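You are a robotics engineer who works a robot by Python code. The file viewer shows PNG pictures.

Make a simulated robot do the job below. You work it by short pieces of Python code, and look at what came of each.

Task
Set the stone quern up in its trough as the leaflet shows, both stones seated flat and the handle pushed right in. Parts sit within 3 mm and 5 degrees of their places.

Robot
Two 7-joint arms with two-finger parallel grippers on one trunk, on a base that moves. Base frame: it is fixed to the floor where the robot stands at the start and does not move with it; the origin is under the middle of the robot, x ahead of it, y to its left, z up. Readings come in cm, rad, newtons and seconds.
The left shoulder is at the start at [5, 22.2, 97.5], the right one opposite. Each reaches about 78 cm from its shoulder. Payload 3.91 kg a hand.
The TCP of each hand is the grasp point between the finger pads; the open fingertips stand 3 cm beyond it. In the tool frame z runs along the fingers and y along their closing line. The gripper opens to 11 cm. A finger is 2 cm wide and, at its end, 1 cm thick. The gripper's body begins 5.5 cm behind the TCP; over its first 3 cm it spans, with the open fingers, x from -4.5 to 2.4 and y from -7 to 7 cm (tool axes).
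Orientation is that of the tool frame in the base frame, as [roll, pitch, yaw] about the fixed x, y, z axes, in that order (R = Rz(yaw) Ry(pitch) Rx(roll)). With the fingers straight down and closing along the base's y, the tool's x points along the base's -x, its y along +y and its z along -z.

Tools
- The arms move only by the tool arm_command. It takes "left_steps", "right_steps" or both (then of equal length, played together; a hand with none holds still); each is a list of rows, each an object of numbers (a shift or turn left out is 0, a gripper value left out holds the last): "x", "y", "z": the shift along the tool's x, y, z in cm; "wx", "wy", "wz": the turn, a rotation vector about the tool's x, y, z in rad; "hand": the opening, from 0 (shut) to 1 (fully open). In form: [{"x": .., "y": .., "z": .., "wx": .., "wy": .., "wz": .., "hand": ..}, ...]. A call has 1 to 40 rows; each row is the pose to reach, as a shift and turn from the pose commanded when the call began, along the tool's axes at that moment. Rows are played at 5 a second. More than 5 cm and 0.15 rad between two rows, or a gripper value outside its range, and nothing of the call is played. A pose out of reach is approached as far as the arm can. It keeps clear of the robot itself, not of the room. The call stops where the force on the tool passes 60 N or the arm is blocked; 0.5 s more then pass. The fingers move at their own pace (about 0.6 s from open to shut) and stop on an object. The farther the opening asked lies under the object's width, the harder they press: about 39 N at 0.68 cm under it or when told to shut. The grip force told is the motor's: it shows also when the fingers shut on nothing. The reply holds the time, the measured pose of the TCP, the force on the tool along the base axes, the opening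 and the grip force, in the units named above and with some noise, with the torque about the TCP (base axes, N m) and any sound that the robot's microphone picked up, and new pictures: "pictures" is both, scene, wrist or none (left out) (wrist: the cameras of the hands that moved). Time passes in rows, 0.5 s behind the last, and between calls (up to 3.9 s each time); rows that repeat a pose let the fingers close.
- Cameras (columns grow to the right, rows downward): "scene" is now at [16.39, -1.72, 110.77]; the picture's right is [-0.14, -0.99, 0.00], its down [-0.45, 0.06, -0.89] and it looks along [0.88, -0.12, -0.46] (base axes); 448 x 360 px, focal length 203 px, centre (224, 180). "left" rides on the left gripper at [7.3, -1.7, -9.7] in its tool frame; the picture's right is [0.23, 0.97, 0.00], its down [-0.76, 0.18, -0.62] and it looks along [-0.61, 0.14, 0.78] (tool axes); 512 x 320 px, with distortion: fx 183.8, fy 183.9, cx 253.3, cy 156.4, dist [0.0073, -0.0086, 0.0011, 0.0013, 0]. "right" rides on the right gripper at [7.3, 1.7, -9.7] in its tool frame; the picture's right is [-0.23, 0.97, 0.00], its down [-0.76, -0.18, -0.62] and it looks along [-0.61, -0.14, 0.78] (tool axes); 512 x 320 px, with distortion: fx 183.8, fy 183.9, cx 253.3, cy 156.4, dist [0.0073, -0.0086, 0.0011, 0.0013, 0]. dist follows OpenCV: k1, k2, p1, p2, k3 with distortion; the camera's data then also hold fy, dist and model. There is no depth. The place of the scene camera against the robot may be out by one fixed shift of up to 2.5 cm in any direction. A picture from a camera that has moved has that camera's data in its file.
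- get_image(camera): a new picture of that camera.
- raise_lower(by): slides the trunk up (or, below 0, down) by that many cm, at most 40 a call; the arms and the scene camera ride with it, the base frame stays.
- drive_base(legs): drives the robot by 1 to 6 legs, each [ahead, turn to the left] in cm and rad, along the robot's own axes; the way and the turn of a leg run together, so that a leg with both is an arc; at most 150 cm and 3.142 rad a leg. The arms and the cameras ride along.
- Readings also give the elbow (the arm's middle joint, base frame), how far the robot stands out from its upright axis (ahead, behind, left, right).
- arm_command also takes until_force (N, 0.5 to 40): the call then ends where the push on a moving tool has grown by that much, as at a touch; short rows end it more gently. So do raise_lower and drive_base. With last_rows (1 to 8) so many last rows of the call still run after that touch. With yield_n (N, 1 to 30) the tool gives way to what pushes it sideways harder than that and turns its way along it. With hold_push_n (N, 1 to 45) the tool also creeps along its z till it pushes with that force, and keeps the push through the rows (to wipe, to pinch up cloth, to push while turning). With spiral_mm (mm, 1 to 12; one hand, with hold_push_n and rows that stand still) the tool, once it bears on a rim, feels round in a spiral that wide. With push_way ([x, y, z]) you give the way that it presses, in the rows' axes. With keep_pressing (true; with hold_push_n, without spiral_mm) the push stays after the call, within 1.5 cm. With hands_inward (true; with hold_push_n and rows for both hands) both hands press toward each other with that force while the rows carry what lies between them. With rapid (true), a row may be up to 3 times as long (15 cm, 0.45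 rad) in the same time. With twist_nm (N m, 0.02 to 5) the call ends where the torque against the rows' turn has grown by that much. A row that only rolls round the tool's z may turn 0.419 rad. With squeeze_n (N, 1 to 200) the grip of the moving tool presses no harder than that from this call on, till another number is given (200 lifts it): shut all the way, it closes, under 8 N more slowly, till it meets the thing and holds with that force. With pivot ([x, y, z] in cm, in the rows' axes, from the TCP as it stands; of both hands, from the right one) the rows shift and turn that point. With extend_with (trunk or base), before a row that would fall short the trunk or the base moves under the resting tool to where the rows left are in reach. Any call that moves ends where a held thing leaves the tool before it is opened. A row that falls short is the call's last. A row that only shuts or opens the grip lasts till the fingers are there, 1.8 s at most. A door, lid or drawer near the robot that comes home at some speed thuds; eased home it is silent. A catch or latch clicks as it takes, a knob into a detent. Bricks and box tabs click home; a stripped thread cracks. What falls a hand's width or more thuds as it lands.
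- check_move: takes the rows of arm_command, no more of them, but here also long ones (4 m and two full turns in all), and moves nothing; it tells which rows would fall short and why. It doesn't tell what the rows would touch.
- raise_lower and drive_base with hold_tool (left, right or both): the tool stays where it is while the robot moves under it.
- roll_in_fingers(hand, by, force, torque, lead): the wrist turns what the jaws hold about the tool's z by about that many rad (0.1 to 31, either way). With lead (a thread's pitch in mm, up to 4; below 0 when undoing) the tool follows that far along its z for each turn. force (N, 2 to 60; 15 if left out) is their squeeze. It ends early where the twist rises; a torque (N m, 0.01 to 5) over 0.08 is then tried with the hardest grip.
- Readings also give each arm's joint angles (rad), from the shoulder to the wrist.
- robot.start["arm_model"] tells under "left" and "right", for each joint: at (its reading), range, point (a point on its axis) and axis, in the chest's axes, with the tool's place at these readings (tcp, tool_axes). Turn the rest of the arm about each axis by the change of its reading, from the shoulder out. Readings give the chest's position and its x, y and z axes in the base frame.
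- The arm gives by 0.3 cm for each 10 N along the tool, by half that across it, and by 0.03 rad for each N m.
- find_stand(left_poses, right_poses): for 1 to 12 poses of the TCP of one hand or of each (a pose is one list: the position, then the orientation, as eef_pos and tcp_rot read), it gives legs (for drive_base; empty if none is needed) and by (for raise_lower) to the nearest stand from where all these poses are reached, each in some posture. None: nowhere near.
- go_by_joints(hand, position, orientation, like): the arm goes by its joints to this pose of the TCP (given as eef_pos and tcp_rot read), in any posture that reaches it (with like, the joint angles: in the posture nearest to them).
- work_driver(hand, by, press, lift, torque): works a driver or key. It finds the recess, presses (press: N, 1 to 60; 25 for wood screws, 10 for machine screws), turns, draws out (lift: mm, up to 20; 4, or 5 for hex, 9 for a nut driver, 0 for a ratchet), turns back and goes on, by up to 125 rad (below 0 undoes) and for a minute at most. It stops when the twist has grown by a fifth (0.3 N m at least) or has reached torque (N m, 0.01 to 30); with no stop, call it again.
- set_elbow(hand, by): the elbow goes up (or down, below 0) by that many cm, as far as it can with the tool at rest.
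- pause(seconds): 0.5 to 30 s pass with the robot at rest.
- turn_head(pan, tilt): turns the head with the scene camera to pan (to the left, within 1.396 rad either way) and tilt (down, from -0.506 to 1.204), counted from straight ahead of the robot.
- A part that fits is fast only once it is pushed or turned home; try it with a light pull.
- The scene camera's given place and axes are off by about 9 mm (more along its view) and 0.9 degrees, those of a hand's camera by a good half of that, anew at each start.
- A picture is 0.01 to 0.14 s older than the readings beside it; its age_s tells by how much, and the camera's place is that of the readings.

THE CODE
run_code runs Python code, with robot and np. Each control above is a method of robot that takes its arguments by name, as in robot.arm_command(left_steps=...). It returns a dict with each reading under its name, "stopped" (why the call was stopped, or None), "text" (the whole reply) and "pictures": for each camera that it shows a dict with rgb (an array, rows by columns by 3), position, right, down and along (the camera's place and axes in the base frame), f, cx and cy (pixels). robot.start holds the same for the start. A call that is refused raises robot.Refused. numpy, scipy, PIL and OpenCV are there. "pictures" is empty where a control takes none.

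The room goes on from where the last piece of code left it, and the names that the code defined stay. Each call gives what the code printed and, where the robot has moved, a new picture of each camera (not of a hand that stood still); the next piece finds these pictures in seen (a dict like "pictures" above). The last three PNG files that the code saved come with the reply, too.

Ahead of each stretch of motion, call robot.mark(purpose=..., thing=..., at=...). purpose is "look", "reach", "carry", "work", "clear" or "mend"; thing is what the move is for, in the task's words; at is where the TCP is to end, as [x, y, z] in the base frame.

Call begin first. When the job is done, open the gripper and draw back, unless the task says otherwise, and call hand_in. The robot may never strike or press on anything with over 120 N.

Request:
begin()

```text
The code runs in /workdir/runs/start0.
t: 0.0
left_eef_pos: [44.6, 6.8, 109.43]
left_tcp_rot: [3.141, 0.0, 3.142]
left_contact_force: [0.1, 0.2, 1.4]
left_ft_torque: [0.01, 0.02, 0.0]
left_gripper_width: 11.02
left_gripper_force: 0.1
left_joint angles: [2.217, 0.222, -1.541, 1.056, -1.07, 2.011, -2.183]
left_elbow: [28.59, 26.69, 115.48]
right_eef_pos: [36.28, -29.24, 111.74]
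right_tcp_rot: [-3.141, 0.0, 3.139]
right_contact_force: [1.1, 0.1, -0.4]
right_ft_torque: [0.01, 0.0, 0.01]
right_gripper_width: 10.99
right_gripper_force: 0.0
right_joint angles: [-0.251, 2.426, 0.761, 1.466, -0.735, 1.909, -2.642]
right_elbow: [12.02, -40.86, 119.37]
trunk travel left (down, up): [-21.7, 26.5]
robot x, y, heading: [-0.38, -0.1, 0.0]
stands out: [49.4, 29.3, 33.2, 48.1]
chest position: [0.01, 0.05, 97.46]
chest axes: [[1.0, 0.0, 0.0], [0.0, 1.0, 0.0], [0.0, 0.0, 1.0]]
head pan, tilt: [-0.138, 0.475]
at 0 s; pictures: scene, right, left
```

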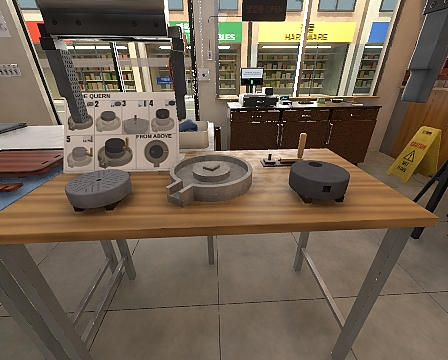

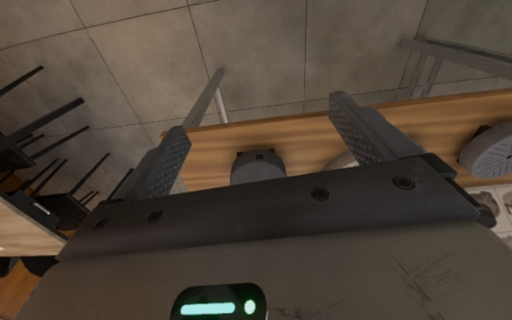

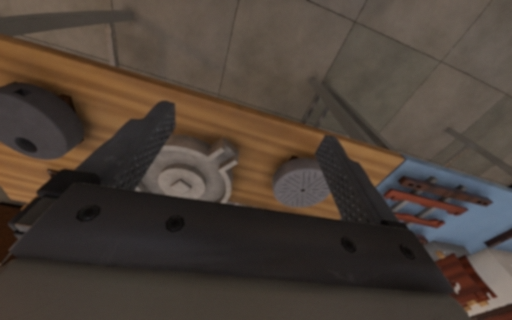

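```python
from PIL import Image
import cv2
print(robot.start.keys())
for k,p in robot.start['pictures'].items():
    print(k,{a:b for a,b in p.items() if a!='rgb'})
print(robot.start['arm_model'])
def crop(p,x0,y0,x1,y1,s,name):
    a=p['rgb'] if isinstance(p,dict) else p
    im=Image.fromarray(np.asarray(a).astype(np.uint8)).crop((x0,y0,x1,y1)).resize(((x1-x0)*s,(y1-y0)*s),Image.BICUBIC)
    im.save(name)
p=robot.start['pictures']['scene']
crop(p,55,80,195,185,8,'a.png')
crop(p,50,120,370,240,4,'b.png')
```

```text
dict_keys(['stopped', 'text', 't', 'left_eef_pos', 'left_tcp_rot', 'left_contact_force', 'left_ft_torque', 'left_gripper_width', 'left_gripper_force', 'left_joint angles', 'left_elbow', 'right_eef_pos', 'right_tcp_rot', 'right_contact_force', 'right_ft_torque', 'right_gripper_width', 'right_gripper_force', 'right_joint angles', 'right_elbow', 'trunk travel left (down, up)', 'robot x, y, heading', 'stands out', 'chest position', 'chest axes', 'head pan, tilt', 'pictures', 'arm_model'])
scene {'position': array([ 16.39,  -1.72, 110.77]), 'right': array([-0.1373, -0.9905,  0.    ]), 'down': array([-0.453 ,  0.0628, -0.8893]), 'along': array([ 0.8809, -0.1221, -0.4573]), 'f': 202.6, 'cx': 224.0, 'cy': 180.0, 'age_s': 0.093}
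right {'position': array([ 29.03, -27.44, 121.39]), 'right': array([2.277e-01, 9.737e-01, 2.000e-04]), 'down': array([ 0.7609, -0.1781,  0.624 ]), 'along': array([ 0.6077, -0.1418, -0.7815]), 'f': 183.8, 'cx': 253.3, 'cy': 156.4, 'fy': 183.9, 'dist': array([ 0.0073, -0.0086,  0.0011,  0.0013,  0.    ]), 'model': 'radial', 'age_s': 0.112}
left {'position': array([ 37.35,   5.19, 119.26]), 'right': array([-2.268e-01,  9.739e-01, -3.000e-04]), 'down': array([0.7613, 0.1776, 0.6236]), 'along': array([ 0.6074,  0.1413, -0.7817]), 'f': 183.8, 'cx': 253.3, 'cy': 156.4, 'fy': 183.9, 'dist': array([ 0.0073, -0.0086,  0.0011,  0.0013,  0.    ]), 'model': 'radial', 'age_s': 0.093}
{'left': {'at': [2.21692, 0.22201, -1.54078, 1.0561, -1.07058, 2.00992, -2.18376], 'range': [[-1.15192, 2.96706], [-0.40143, 2.56563], [-2.56563, 2.56563], [0.03491, 2.51327], [-2.86234, 2.86234], [-2.00713, 2.00713], [-3.00197, 3.00197]], 'point': [[5.0, 15.78, 0.0], [5.0, 22.22, 0.0], [11.95, 24.19, 5.24], [28.49, 26.83, 17.79], [34.49, 21.35, 22.58], [44.69, 6.85, 30.91], [44.69, 6.85, 25.41]], 'axis': [[0.0, -1.0, 0.0], [-0.6021, 0.0, 0.7985], [-0.7789, -0.2202, -0.5873], [0.6071, -0.0293, -0.7941], [-0.5207, 0.7402, -0.4253], [0.8179, 0.5754, 0.0], [-0.0001, 0.0001, 1.0]], 'slides': [False, False, False, False, False, False, False], 'tcp': [44.69, 6.85, 11.91], 'tool_axes': [[-1.0, -0.0001, -0.0001], [-0.0001, 1.0, -0.0001], [0.0001, -0.0001, -1.0]]}, 'right': {'at': [-0.25203, 2.42601, 0.76149, 1.4666, -0.73461, 1.90922, -2.6433], 'range': [[-1.15192, 2.96706], [-0.40143, 2.56563], [-2.56563, 2.56563], [0.03491, 2.51327], [-2.86234, 2.86234], [-2.00713, 2.00713], [-3.00197, 3.00197]], 'point': [[5.0, -15.78, 0.0], [5.0, -22.22, 0.0], [6.68, -28.08, 6.53], [12.23, -40.71, 22.27], [20.07, -37.98, 26.73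], [36.31, -29.17, 33.24], [36.31, -29.17, 27.74]], 'axis': [[0.0, -1.0, 0.0], [-0.9684, 0.0, 0.2493], [0.1882, -0.6561, 0.7309], [-0.5498, 0.5463, 0.6319], [0.829, 0.4497, 0.3325], [-0.4767, 0.879, -0.0004], [0.0006, -0.0001, -1.0]], 'slides': [False, False, False, False, False, False, False], 'tcp': [36.32, -29.17, 14.24], 'tool_axes': [[-1.0, 0.0014, -0.0006], [0.0014, 1.0, -0.0001], [0.0006, -0.0001, -1.0]]}}
at 0 s; pictures: a.png, b.png
```

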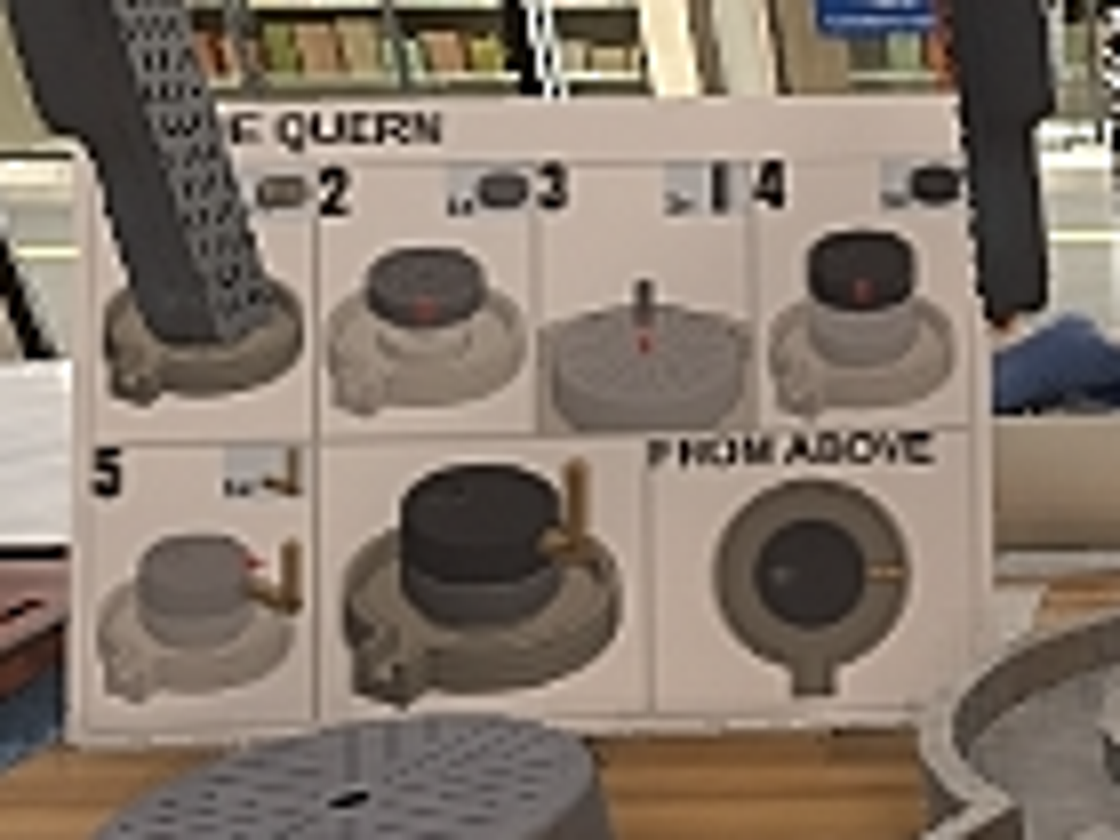

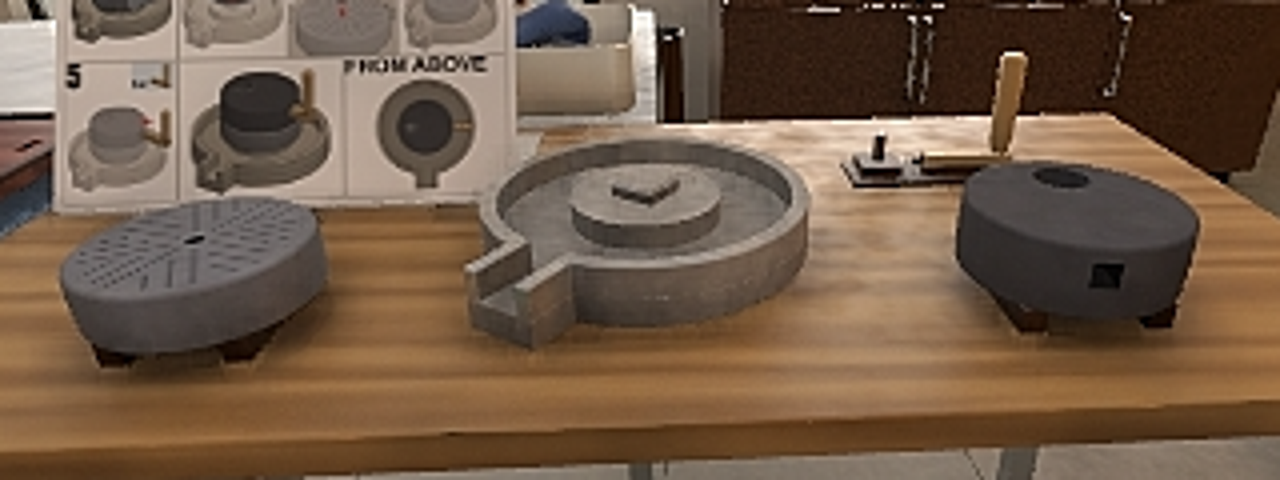

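```python
def avg(cam,n=6):
    ps=[robot.get_image(camera=cam) for i in range(n)]
    ps=[q['pictures'][cam] if 'pictures' in q else q for q in ps]
    p=dict(ps[-1]); p['rgb']=np.mean([q['rgb'].astype(float) for q in ps],0)
    for k in ['position','right','down','along']:
        p[k]=np.mean([q[k] for q in ps],0)
    return p
def ray(p,u,v):
    if 'dist' in p:
        K=np.array([[p['f'],0,p['cx']],[0,p['fy'],p['cy']],[0,0,1]])
        xy=cv2.undistortPoints(np.array([[[u,v]]],float),K,np.array(p['dist'],float))[0,0]
    else:
        xy=np.array([(u-p['cx'])/p['f'],(v-p['cy'])/p['f']])
    d=p['along']+xy[0]*p['right']+xy[1]*p['down']
    return np.array(p['position'],float),d/np.linalg.norm(d)
def onz(p,u,v,z):
    o,d=ray(p,u,v); return o+d*(z-o[2])/d[2]
def proj(p,X):
    X=np.atleast_2d(np.array(X,float))-p['position']
    c=np.stack([X@p['right'],X@p['down'],X@p['along']],1)
    if 'dist' in p:
        K=np.array([[p['f'],0,p['cx']],[0,p['fy'],p['cy']],[0,0,1]])
        return cv2.projectPoints(c,np.zeros(3),np.zeros(3),K,np.array(p['dist'],float))[0][:,0]
    return np.stack([p['cx']+p['f']*c[:,0]/c[:,2],p['cy']+p['f']*c[:,1]/c[:,2]],1)
def tri(obs):
    A=np.zeros((3,3));b=np.zeros(3);rs=[]
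    for p,u,v in obs:
        o,d=ray(p,u,v);M=np.eye(3)-np.outer(d,d);A+=M;b+=M@o;rs.append((o,M))
    X=np.linalg.solve(A,b)
    return X,[round(float(np.linalg.norm(M@(X-o))),2) for o,M in rs]
from PIL import ImageDraw
def cropg(p,x0,y0,x1,y1,s,name,step=10,gain=1.0,pts=None,lines=None,gamma=1.0):
    a=p['rgb'] if isinstance(p,dict) else p
    a=np.clip(255*(np.asarray(a,float)/255*gain).clip(0,1)**gamma,0,255).astype(np.uint8)
    im=Image.fromarray(a).crop((x0,y0,x1,y1)).resize(((x1-x0)*s,(y1-y0)*s),Image.BICUBIC)
    d=ImageDraw.Draw(im)
    f=lambda u,v:((u-x0+.5)*s,(v-y0+.5)*s)
    if step:
        for u in range(-(-x0//step)*step,x1,step):
            X=f(u,0)[0]; d.line([(X,0),(X,8)],fill=(255,255,0)); d.text((X+2,8),str(u),fill=(255,255,0))
        for v in range(-(-y0//step)*step,y1,step):
            Y=f(0,v)[1]; d.line([(0,Y),(8,Y)],fill=(255,255,0)); d.text((10,Y-5),str(v),fill=(255,255,0))
        for u in range(-(-x0//step)*step,x1,step):
            for v in range(-(-y0//step)*step,y1,step):
                X,Y=f(u,v); d.point([(X,Y),(X+1,Y),(X,Y+1),(X+1,Y+1)],fill=(255,255,0))
    if pts is not None:
        for u,v in pts:
            X,Y=f(u,v); d.ellipse([X-1.5,Y-1.5,X+1.5,Y+1.5],fill=(255,0,0))
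    if lines is not None:
        for L in lines:
            d.line([f(u,v) for u,v in L],fill=(0,255,0))
    im.save(name)
S0=avg('scene');L0=avg('left');R0=avg('right')
cropg(S0,160,125,360,215,6,'a.png')
cropg(L0,0,70,360,230,4,'b.png',gain=1.4)
cropg(R0,210,110,512,230,4,'c.png',gain=1.4)
```

```text
at 0 s; pictures: a.png, b.png, c.png
```

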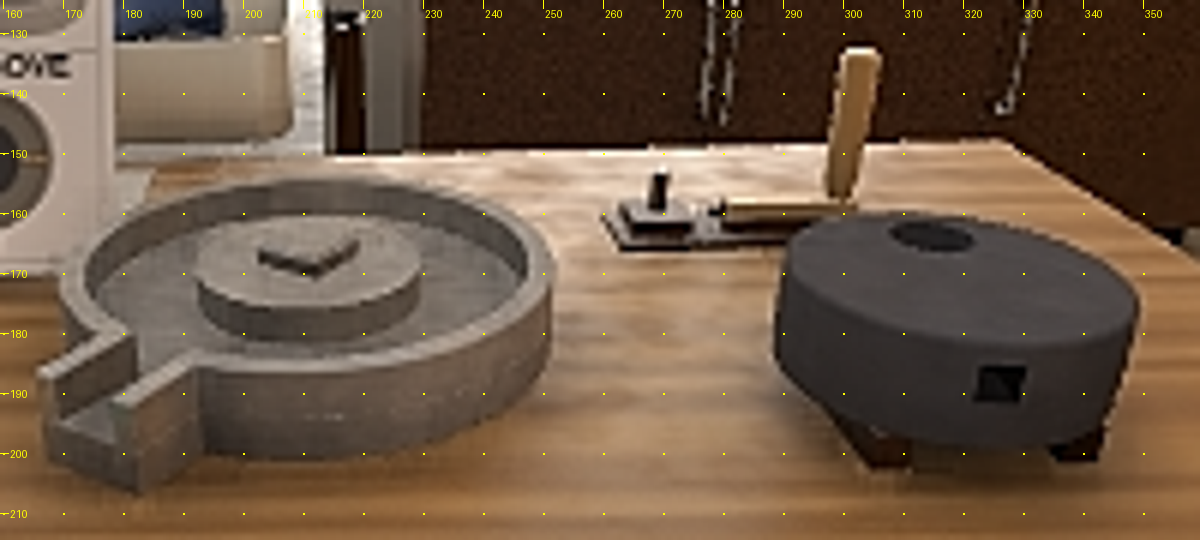

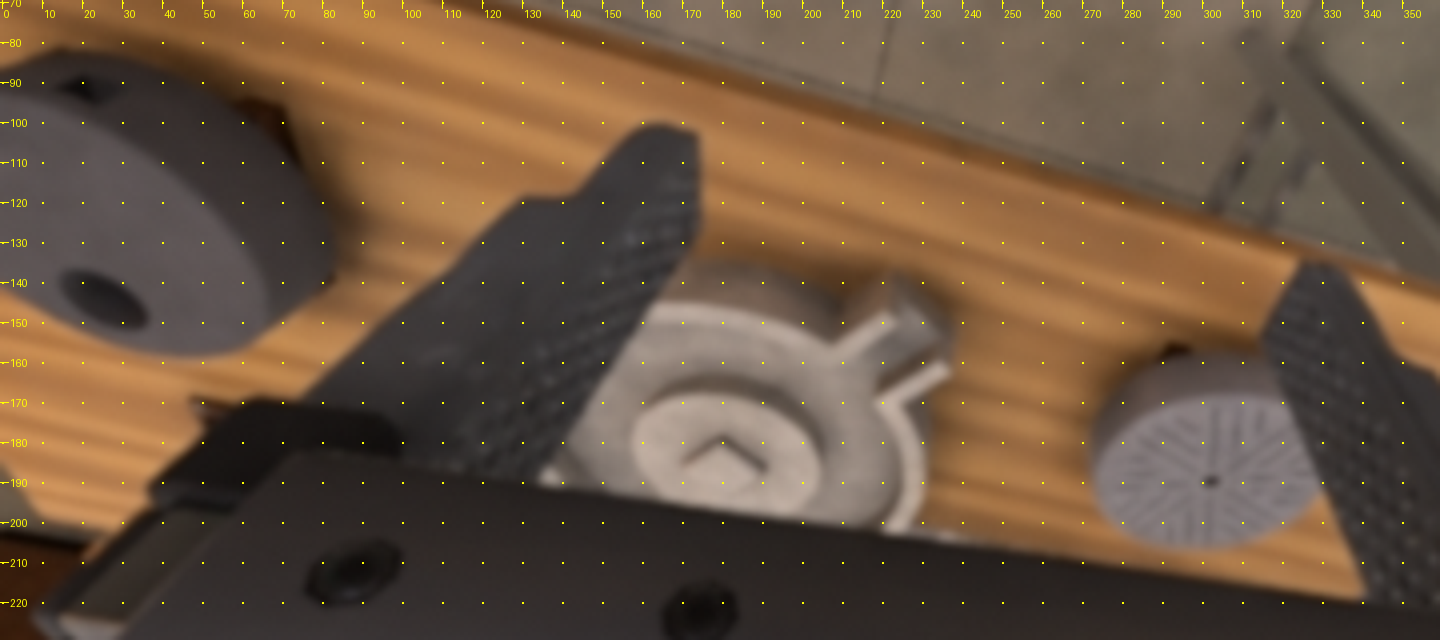

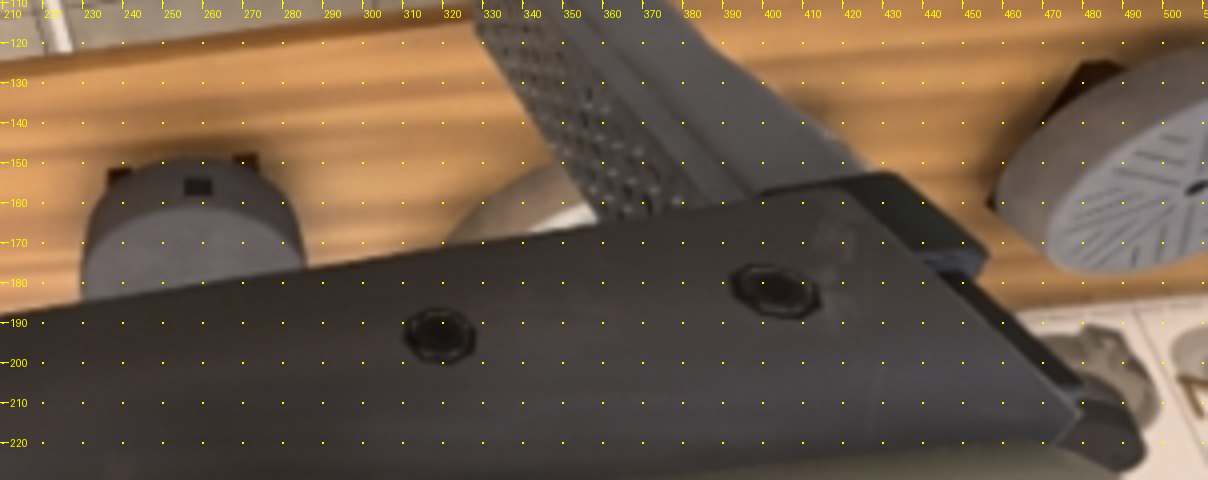

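```python
cropg(S0,50,155,150,225,10,'a.png')
cropg(S0,250,125,330,175,14,'b.png')
cropg(S0,55,80,195,185,9,'c.png',step=0)
print('bed hole',tri([(S0,98,179.5),(L0,302,189.5),(R0,509,156)]))
print('bed hole LR',tri([(L0,302,189.5),(R0,509,156)]))
print('socket',tri([(S0,326,188.3),(L0,20,92),(R0,258.7,156)]))
print('socket LR',tri([(L0,20,92),(R0,258.7,156)]))
print('feed',tri([(S0,314.7,163.8),(L0,25,144)]))
print('boss near corner top',tri([(S0,211.5,168),(L0,180,181)]))
print('spout',tri([(S0,166.5,186.3),(L0,235.5,162)]),tri([(S0,179.5,191.5),(L0,222,149)]))
```

```text
bed hole (array([69.67790272, 25.85247384, 86.71340477]), [1.05, 0.64, 0.74])
bed hole LR (array([68.7193664 , 25.10664739, 88.14687721]), [0.29, 0.29])
socket (array([ 57.06513446, -32.94738385,  86.09374648]), [0.58, 0.91, 0.51])
socket LR (array([ 56.90814332, -32.55718734,  86.78668218]), [0.63, 0.63])
feed (array([ 70.45794819, -37.9539083 ,  86.56116515]), [0.26, 0.26])
boss near corner top (array([78.2440967 , -6.16597413, 83.49588695]), [0.09, 0.09])
spout (array([68.55408376,  7.62300051, 82.82102244]), [0.07, 0.07]) (array([65.17234793,  3.74446547, 82.78855281]), [0.01, 0.01])
at 0 s; pictures: a.png, b.png, c.png
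```

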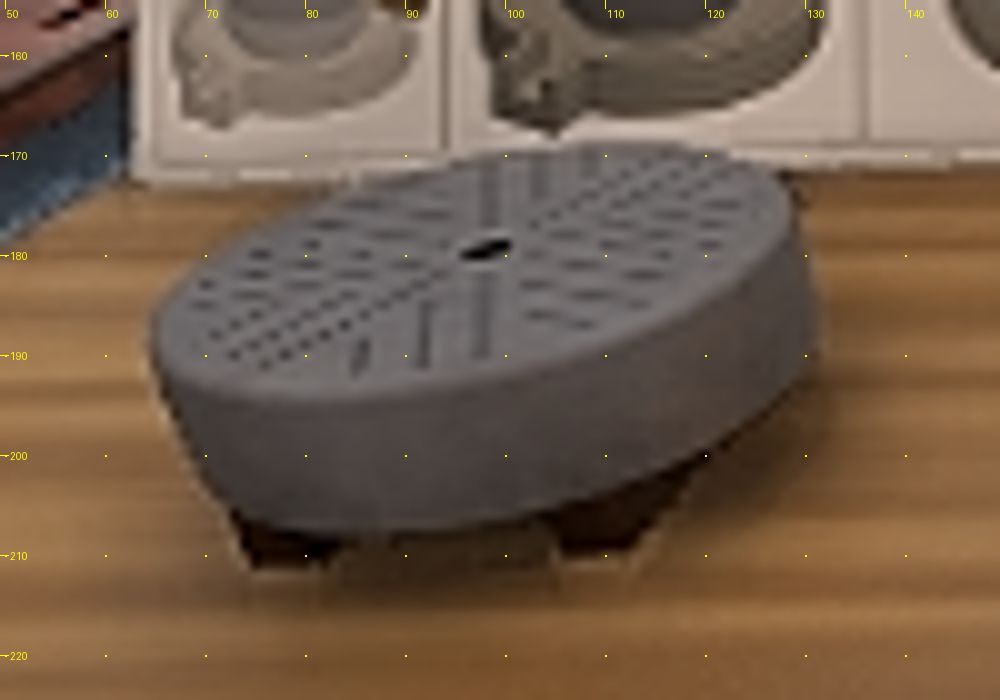

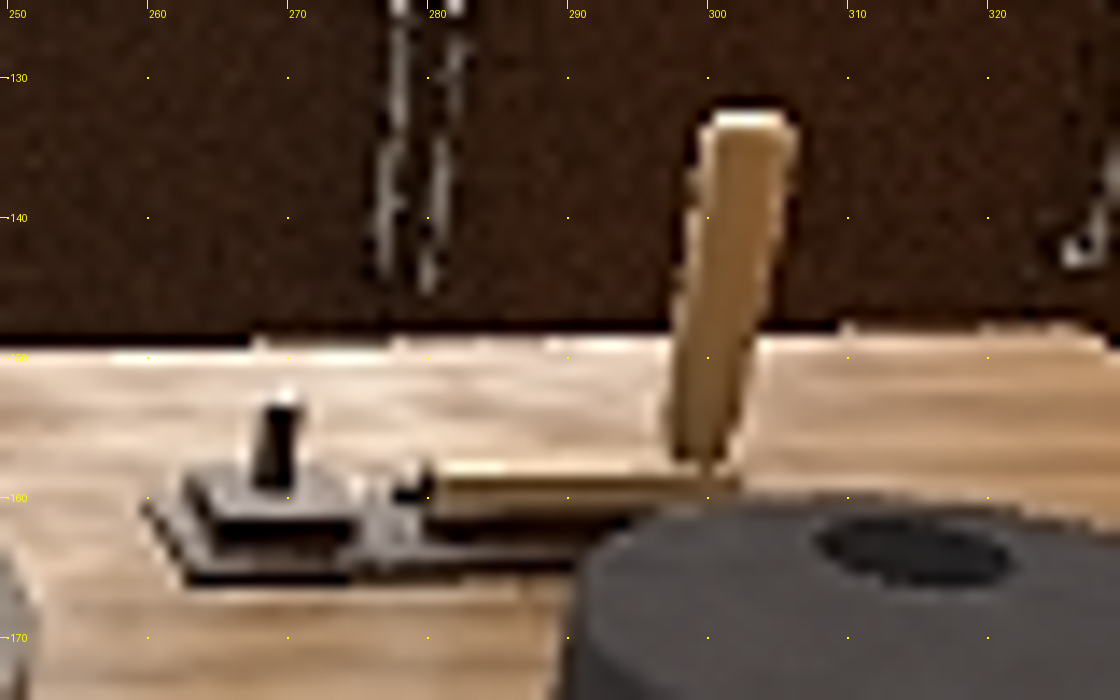

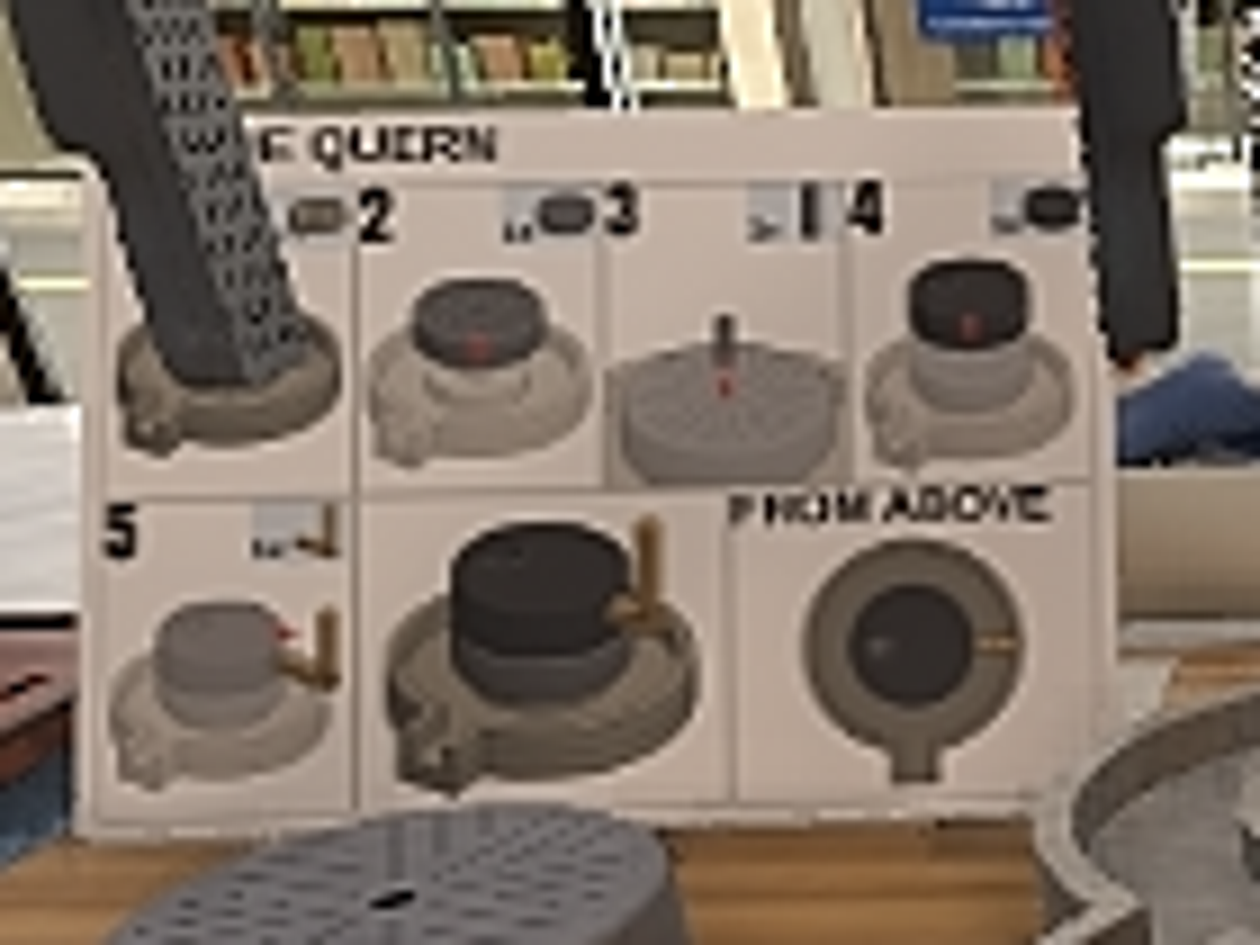

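```python
np.set_printoptions(precision=2,suppress=True)
for zt in (77,78,79):
    print('zt',zt)
    for n,(u,v) in dict(edgeL=(0,235),edgeR=(438,218),farR=(327,148),spoutbot=(182.5,206.5),batL1=(78,211),batL2=(109,210),batR1=(307,202.5),batR2=(339,201),tray=(263,166.5),leafL=(63,173),leafR=(170,170)).items():
        print(' ',n,onz(S0,u,v,zt))
print(tri([(S0,438,218),(R0,161,133)]))
print(tri([(S0,307.5,202),(R0,270.5,148.5),(L0,64,95)]))
def fitcirc(P):
    P=np.array(P)[:,:2];A=np.c_[2*P,np.ones(len(P))];s=np.linalg.lstsq(A,(P**2).sum(1),rcond=None)[0]
    return s[:2],np.sqrt(s[2]+s[0]**2+s[1]**2)
print('bed',fitcirc([onz(S0,u,v,86) for u,v in [(64.5,189),(72,177.5),(90,171),(112,168.7),(128.5,174),(120,185),(100,192.5),(80,194.5)]]))
print('run',fitcirc([onz(S0,u,v,87.5) for u,v in [(290.5,168),(296,162),(310,159.7),(330,162),(345,169),(349,175),(342,181),(325,182),(305,178)]]))
print('trough',fitcirc([onz(S0,u,v,82.8) for u,v in [(169,170),(180,159.5),(210,153.5),(240,158.5),(252,169),(245,179.5),(230,184.5),(210,186.5)]]))
print('ped',fitcirc([onz(S0,u,v,82.8) for u,v in [(192,169),(200,162),(212,160),(225,162.5),(229.5,167),(222,174),(210,175.5),(198,174)]]))
print('pin',onz(S0,269,159,80),'handle',onz(S0,299.5,158,80.5),onz(S0,280,158,80.5))
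```

```text
zt 77
  edgeL [60.36 46.13 77.  ]
  edgeR [ 51.61 -64.3   77.  ]
  farR [110.47 -69.46  77.  ]
  spoutbot [66.42  3.52 77.  ]
  batL1 [68.21 32.5  77.  ]
  batL2 [67.52 24.05 77.  ]
  batR1 [ 63.42 -33.36  77.  ]
  batR2 [ 62.85 -43.38  77.  ]
  tray [ 91.44 -28.61  77.  ]
  leafL [96.   50.75 77.  ]
  leafR [93.16  9.62 77.  ]
zt 78
  edgeL [59.06 44.71 78.  ]
  edgeR [ 50.57 -62.45  78.  ]
  farR [107.68 -67.46  78.  ]
  spoutbot [64.94  3.36 78.  ]
  batL1 [66.68 31.49 78.  ]
  batL2 [66.01 23.29 78.  ]
  batR1 [ 62.02 -32.42  78.  ]
  batR2 [ 61.48 -42.14  78.  ]
  tray [ 89.22 -27.81  78.  ]
  leafL [93.65 49.2  78.  ]
  leafR [90.89  9.28 78.  ]
zt 79
  edgeL [57.75 43.3  79.  ]
  edgeR [ 49.52 -60.59  79.  ]
  farR [104.89 -65.45  79.  ]
  spoutbot [63.45  3.21 79.  ]
  batL1 [65.14 30.47 79.  ]
  batL2 [64.49 22.52 79.  ]
  batR1 [ 60.63 -31.48  79.  ]
  batR2 [ 60.1  -40.91  79.  ]
  tray [ 87.   -27.02  79.  ]
  leafL [91.29 47.65 79.  ]
  leafR [88.62  8.95 79.  ]
(array([ 47.06, -55.64,  81.63]), [0.28, 0.28])
(array([ 59.07, -30.02,  80.98]), [0.64, 0.46, 0.81])
bed (array([68.83, 25.14]), np.float64(7.663801918968363))
run (array([ 63.89, -35.03]), np.float64(7.57548596430496))
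trough (array([80.33, -5.97]), np.float64(13.923645346979734))
ped (array([80.39, -6.05]), np.float64(6.529784412388472))
pin [ 92.01 -31.1   80.  ] handle [ 90.14 -43.51  80.5 ] [ 91.25 -35.51  80.5 ]
at 0 s; pictures: none, as the robot has not moved
```

```python
from scipy.spatial.transform import Rotation as Rot, Slerp
from scipy.optimize import least_squares
AM=robot.start['arm_model']
def fk(h,q):
    m=AM[h];R=np.eye(3);t=np.zeros(3);pts=[]
    for i in range(7):
        p=np.array(m['point'][i]);a=np.array(m['axis'][i]);a=a/np.linalg.norm(a)
        pts.append(R@p+t)
        Ri=Rot.from_rotvec(a*(q[i]-m['at'][i])).as_matrix()
        t=R@(p-Ri@p)+t;R=R@Ri
    return R@np.array(m['tcp'])+t,R@np.array(m['tool_axes']).T,np.array(pts)
def ik(h,P,Rm,q0,w=0.02):
    lo,hi=np.array(AM[h]['range']).T
    def f(q):
        p,R,_=fk(h,q)
        return np.r_[(p-P)/10,Rot.from_matrix(R@Rm.T).as_rotvec()*2,w*(q-q0)]
    s=least_squares(f,np.clip(q0,lo+1e-3,hi-1e-3),bounds=(lo,hi))
    return s.x,np.linalg.norm(s.fun[:6])
ez=np.array([0,0,1.])
def holdpose(h,C,phi,th,d):
    l=np.array([-np.sin(phi),np.cos(phi),0])*(1 if h=='left' else -1)
    z=-l*np.cos(th)-ez*np.sin(th);x=-l*np.sin(th)+ez*np.cos(th)
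    return np.array(C)+d*l,np.c_[x,np.cross(z,x),z]
rad=np.radians
def rpy(R): return Rot.from_matrix(R).as_euler('xyz')
def Rm(r): return Rot.from_euler('xyz',r).as_matrix()
def track(h,q,poses,chest,n=6,verbose=True):
    p0,R0_,_=fk(h,q);p0=p0+chest
    for P,R in poses:
        sl=Slerp([0,1],Rot.from_matrix([R0_,R]));em=0
        for s in np.linspace(0,1,n+1)[1:]:
            q,e=ik(h,p0+(P-p0)*s-chest,sl(s).as_matrix(),q);em=max(em,e)
        p0,R0_=P,R
        if verbose: print(h,P,'q',q,'err %.3f %.3f'%(em,e),'elbow',fk(h,q)[2][3]+chest)
    return q
chest=np.array([22,-2,112.])
for h in ('left','right'):
    q=np.array(AM[h]['at'])
    ps=[holdpose(h,C,rad(ph),rad(45),8) for C,ph in [((69,25,84),30),((80,-6,86),30),((80,-6,86),-30),((64,-35,85),-35),((80,-6,91),30)]]
    track(h,q,ps,chest)
```

```text
left [65.   31.93 84.  ] q [ 1.46  1.42 -1.94  1.7  -0.78  0.67 -1.33] err 0.000 0.000 elbow [ 33.24  49.35 110.59]
left [76.    0.93 86.  ] q [ 1.74  0.44 -2.26  1.54 -1.12  0.19 -0.28] err 0.000 0.000 elbow [ 54.42  31.41 115.49]
left [84.    0.93 86.  ] q [ 1.39 -0.05 -1.68  0.14 -0.77  1.49 -1.95] err 0.486 0.486 elbow [ 56.08  16.78 106.33]
left [ 68.59 -28.45  85.  ] q [ 1.29 -0.4  -1.57  0.46 -1.    1.11 -1.51] err 0.415 0.415 elbow [ 52.56   6.76 104.58]
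left [76.    0.93 91.  ] q [ 1.7   0.55 -2.    1.6  -1.4   0.42 -0.09] err 0.046 0.000 elbow [ 53.17  34.32 114.47]
right [73.   18.07 84.  ] q [-1.15  2.57  0.91  1.94 -0.48  0.32 -1.47] err 2.642 2.642 elbow [ 51.09 -39.11 121.38]
right [ 84.   -12.93  86.  ] q [-1.15  2.57  0.64  1.4  -0.17  0.79 -2.  ] err 2.326 1.430 elbow [ 51.05 -39.43 120.95]
right [ 76.   -12.93  86.  ] q [-1.15  2.57  0.56  1.7   0.18  0.15 -1.57] err 1.216 0.293 elbow [ 51.02 -39.54 120.84]
right [ 59.41 -41.55  85.  ] q [-0.53  2.03 -0.4   1.78  0.32  0.6  -2.24] err 0.002 0.000 elbow [ 34.96 -51.21 121.91]
right [ 84.   -12.93  91.  ] q [-1.15  2.57  0.72  1.33 -0.21  0.9  -1.93] err 1.248 1.248 elbow [ 51.07 -39.33 121.08]
at 0 s; pictures: none, as the robot has not moved
```

```python
rng=np.random.default_rng(0)
def margin(h,q):
    lo,hi=np.array(AM[h]['range']).T
    return np.min(np.minimum(q-lo,hi-q))
def gik(h,P,R,n=14):
    lo,hi=np.array(AM[h]['range']).T;out=[]
    for i in range(n):
        q,e=ik(h,P,R,lo+(hi-lo)*rng.uniform(.15,.85,7),w=0.003)
        if e<0.005: out.append((margin(h,q),q))
    return sorted(out,key=lambda t:-t[0])
for th in (45,):
  for ph in (-40,-22,0,22,40):
    for h in ('left','right'):
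        P,R=holdpose(h,(49,0,85-108),rad(ph),rad(th),8)
        o=gik(h,P,R)
        print(th,ph,h,[(round(m,2),q,fk(h,q)[2][3]) for m,q in o[:2]])
```

```text
45 -40 left []
45 -40 right [(np.float64(0.4), array([ 0.6 ,  0.64, -0.79,  2.12, -2.32,  1.19,  0.17]), array([ 20.17, -38.97, -19.48])), (np.float64(0.4), array([ 0.48,  0.52, -0.62,  2.12, -2.37,  1.31,  0.04]), array([ 18.56, -35.95, -22.75]))]
45 -22 left [(np.float64(0.73), array([ 1.46,  0.46, -1.72,  1.03, -0.75,  1.28, -1.59]), array([32.38, 33.56, -3.34])), (np.float64(0.62), array([ 1.31,  0.45, -1.4 ,  1.03, -1.02,  1.39, -1.5 ]), array([31.72, 33.52, -6.91]))]
45 -22 right [(np.float64(0.61), array([ 1.18,  0.86, -1.4 ,  1.9 , -1.69,  0.76, -0.23]), array([ 24.45, -43.47,  -7.76])), (np.float64(0.61), array([ 0.66,  0.64, -0.72,  1.9 , -1.93,  1.18, -0.36]), array([ 21.31, -39.04, -18.46]))]
45 0 left [(np.float64(0.98), array([ 1.31,  0.73, -1.5 ,  1.53, -1.11,  0.95, -1.02]), array([27.72, 40.61, -5.92])), (np.float64(0.92), array([ 1.11,  0.7 , -1.21,  1.53, -1.3 ,  1.09, -0.95]), array([26.83, 39.93, -9.95]))]
45 0 right [(np.float64(0.98), array([ 1.32,  0.73, -1.52,  1.53, -1.09,  0.94, -1.03]), array([ 27.8 , -40.62,  -5.63])), (np.float64(0.98), array([ 1.22,  0.72, -1.37,  1.53, -1.2 ,  1.01, -0.98]), array([ 27.32, -40.41,  -7.8 ]))]
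45 22 left [(np.float64(0.61), array([ 1.16,  0.86, -1.39,  1.9 , -1.69,  0.76, -0.24]), array([24.37, 43.45, -7.97])), (np.float64(0.61), array([ 1.26,  0.87, -1.51,  1.9 , -1.66,  0.7 , -0.23]), array([24.84, 43.59, -6.25]))]
45 22 right [(np.float64(0.73), array([ 1.52,  0.45, -1.84,  1.03, -0.64,  1.25, -1.64]), array([ 32.62, -33.31,  -2.02])), (np.float64(0.63), array([ 1.33,  0.46, -1.44,  1.03, -0.98,  1.37, -1.51]), array([ 31.83, -33.59,  -6.4 ]))]
45 40 left [(np.float64(0.4), array([ 0.87,  0.79, -1.12,  2.12, -2.27,  0.99,  0.36]), array([ 22.61,  42.08, -13.61])), (np.float64(0.4), array([ 0.94,  0.81, -1.2 ,  2.12, -2.27,  0.96,  0.4 ]), array([ 23.09,  42.48, -12.33]))]
45 40 right []
at 0 s; pictures: none, as the robot has not moved
```

```python
robot.mark(purpose='reach',thing='bed stone',at=[65,32,86])
r=robot.raise_lower(by=12)
r=robot.turn_head(pan=-0.1,tilt=0.85)
print(r['text'])
S1=avg('scene');L1=avg('left');R1=avg('right')
cropg(S1,0,0,448,360,3,'a.png',step=20)
```

```text
t: 3.3
left_eef_pos: [44.72, 6.88, 121.45]
left_tcp_rot: [3.141, 0.0, 3.142]
left_contact_force: [0.4, -0.2, 0.5]
left_ft_torque: [0.0, 0.04, 0.01]
left_gripper_width: 11.02
left_gripper_force: 0.1
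left_joint angles: [2.215, 0.222, -1.539, 1.058, -1.072, 2.011, -2.183]
left_elbow: [28.67, 26.78, 127.27]
right_eef_pos: [36.28, -29.22, 123.82]
right_tcp_rot: [-3.141, 0.0, 3.139]
right_contact_force: [-0.7, 0.1, 0.1]
right_ft_torque: [0.01, -0.04, -0.03]
right_gripper_width: 10.99
right_gripper_force: 0.0
right_joint angles: [-0.251, 2.424, 0.761, 1.47, -0.735, 1.908, -2.642]
right_elbow: [12.24, -40.64, 131.86]
trunk travel left (down, up): [-33.7, 14.5]
robot x, y, heading: [-0.38, -0.1, 0.0]
stands out: [49.4, 29.3, 33.2, 48.1]
chest position: [-0.07, 0.05, 109.51]
chest axes: [[1.0, 0.0, 0.0], [0.0, 1.0, 0.0], [0.0, 0.0, 1.0]]
head pan, tilt: [-0.101, 0.848]
at 3 s; pictures: scene, right, left, a.png
```

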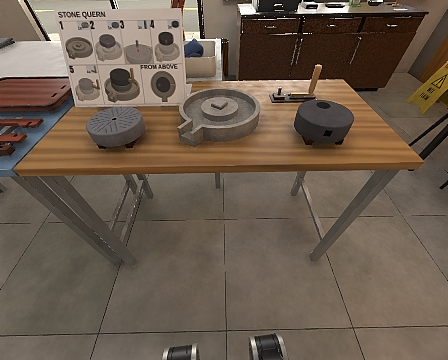

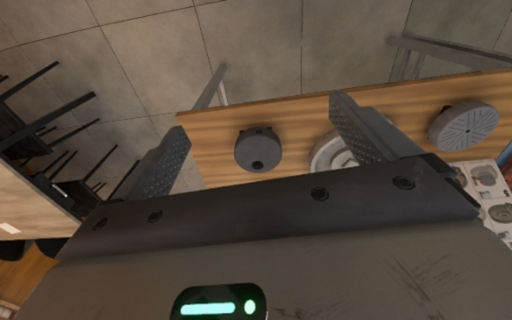

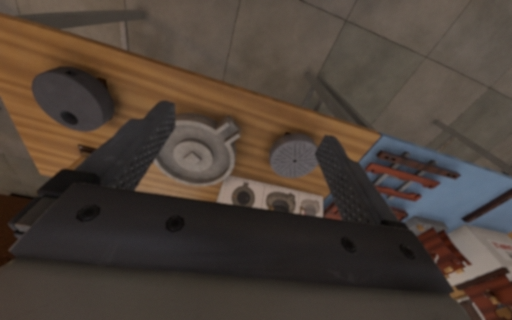

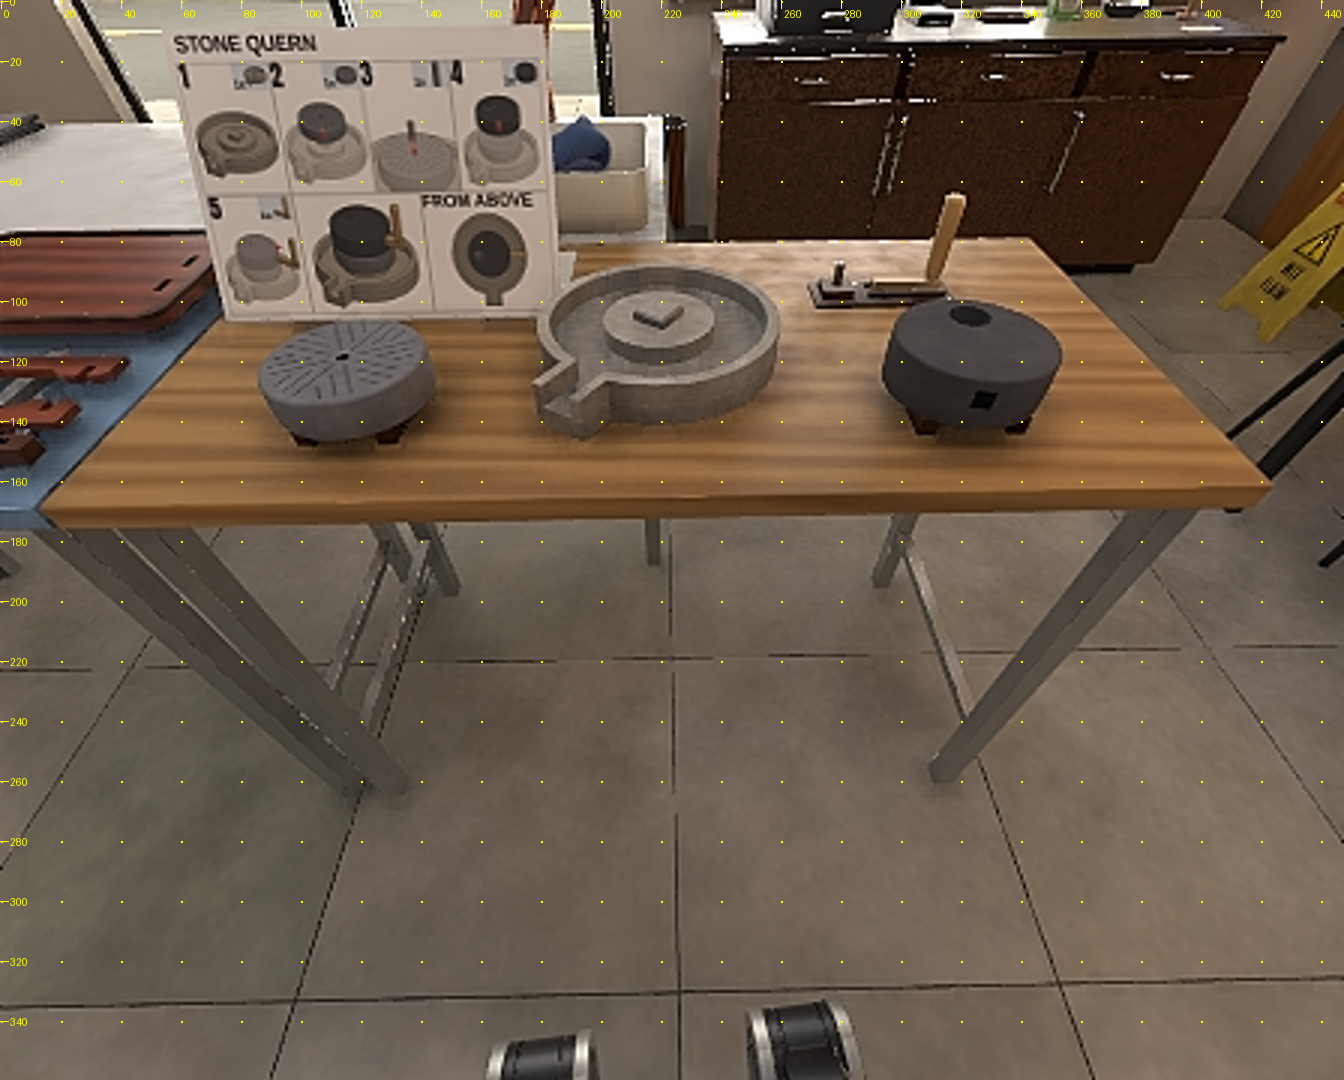

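```python
r=robot.drive_base(legs=[[30,0]])
print(r['text'])
S2=avg('scene');L2=avg('left');R2=avg('right')
cropg(S2,0,20,224,230,6,'a.png',step=10)
cropg(S2,170,80,448,230,5,'b.png',step=10)
cropg(R2,180,20,512,200,4,'c.png',step=10,gain=1.3)
```

```text
t: 5.6
left_eef_pos: [74.97, 6.85, 121.5]
left_tcp_rot: [3.141, 0.0, -3.14]
left_contact_force: [0.2, 0.9, 0.2]
left_ft_torque: [-0.01, 0.02, -0.02]
left_gripper_width: 11.02
left_gripper_force: 0.0
left_joint angles: [2.215, 0.222, -1.539, 1.056, -1.072, 2.011, -2.183]
left_elbow: [58.72, 26.66, 127.49]
right_eef_pos: [66.62, -29.11, 123.72]
right_tcp_rot: [-3.141, 0.0, 3.141]
right_contact_force: [-0.2, 0.7, -0.1]
right_ft_torque: [-0.01, 0.01, 0.01]
right_gripper_width: 10.99
right_gripper_force: 0.0
right_joint angles: [-0.251, 2.424, 0.761, 1.47, -0.735, 1.909, -2.642]
right_elbow: [42.63, -40.74, 131.98]
trunk travel left (down, up): [-33.8, 14.5]
robot x, y, heading: [30.2, -0.13, 0.004]
stands out: [49.5, 29.3, 33.2, 48.1]
chest position: [30.21, 0.04, 109.53]
chest axes: [[1.0, 0.0017, -0.0004], [-0.0017, 1.0, 0.0], [0.0004, 0.0, 1.0]]
head pan, tilt: [-0.101, 0.848]
at 6 s; pictures: scene, right, left, a.png, b.png, c.png
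```

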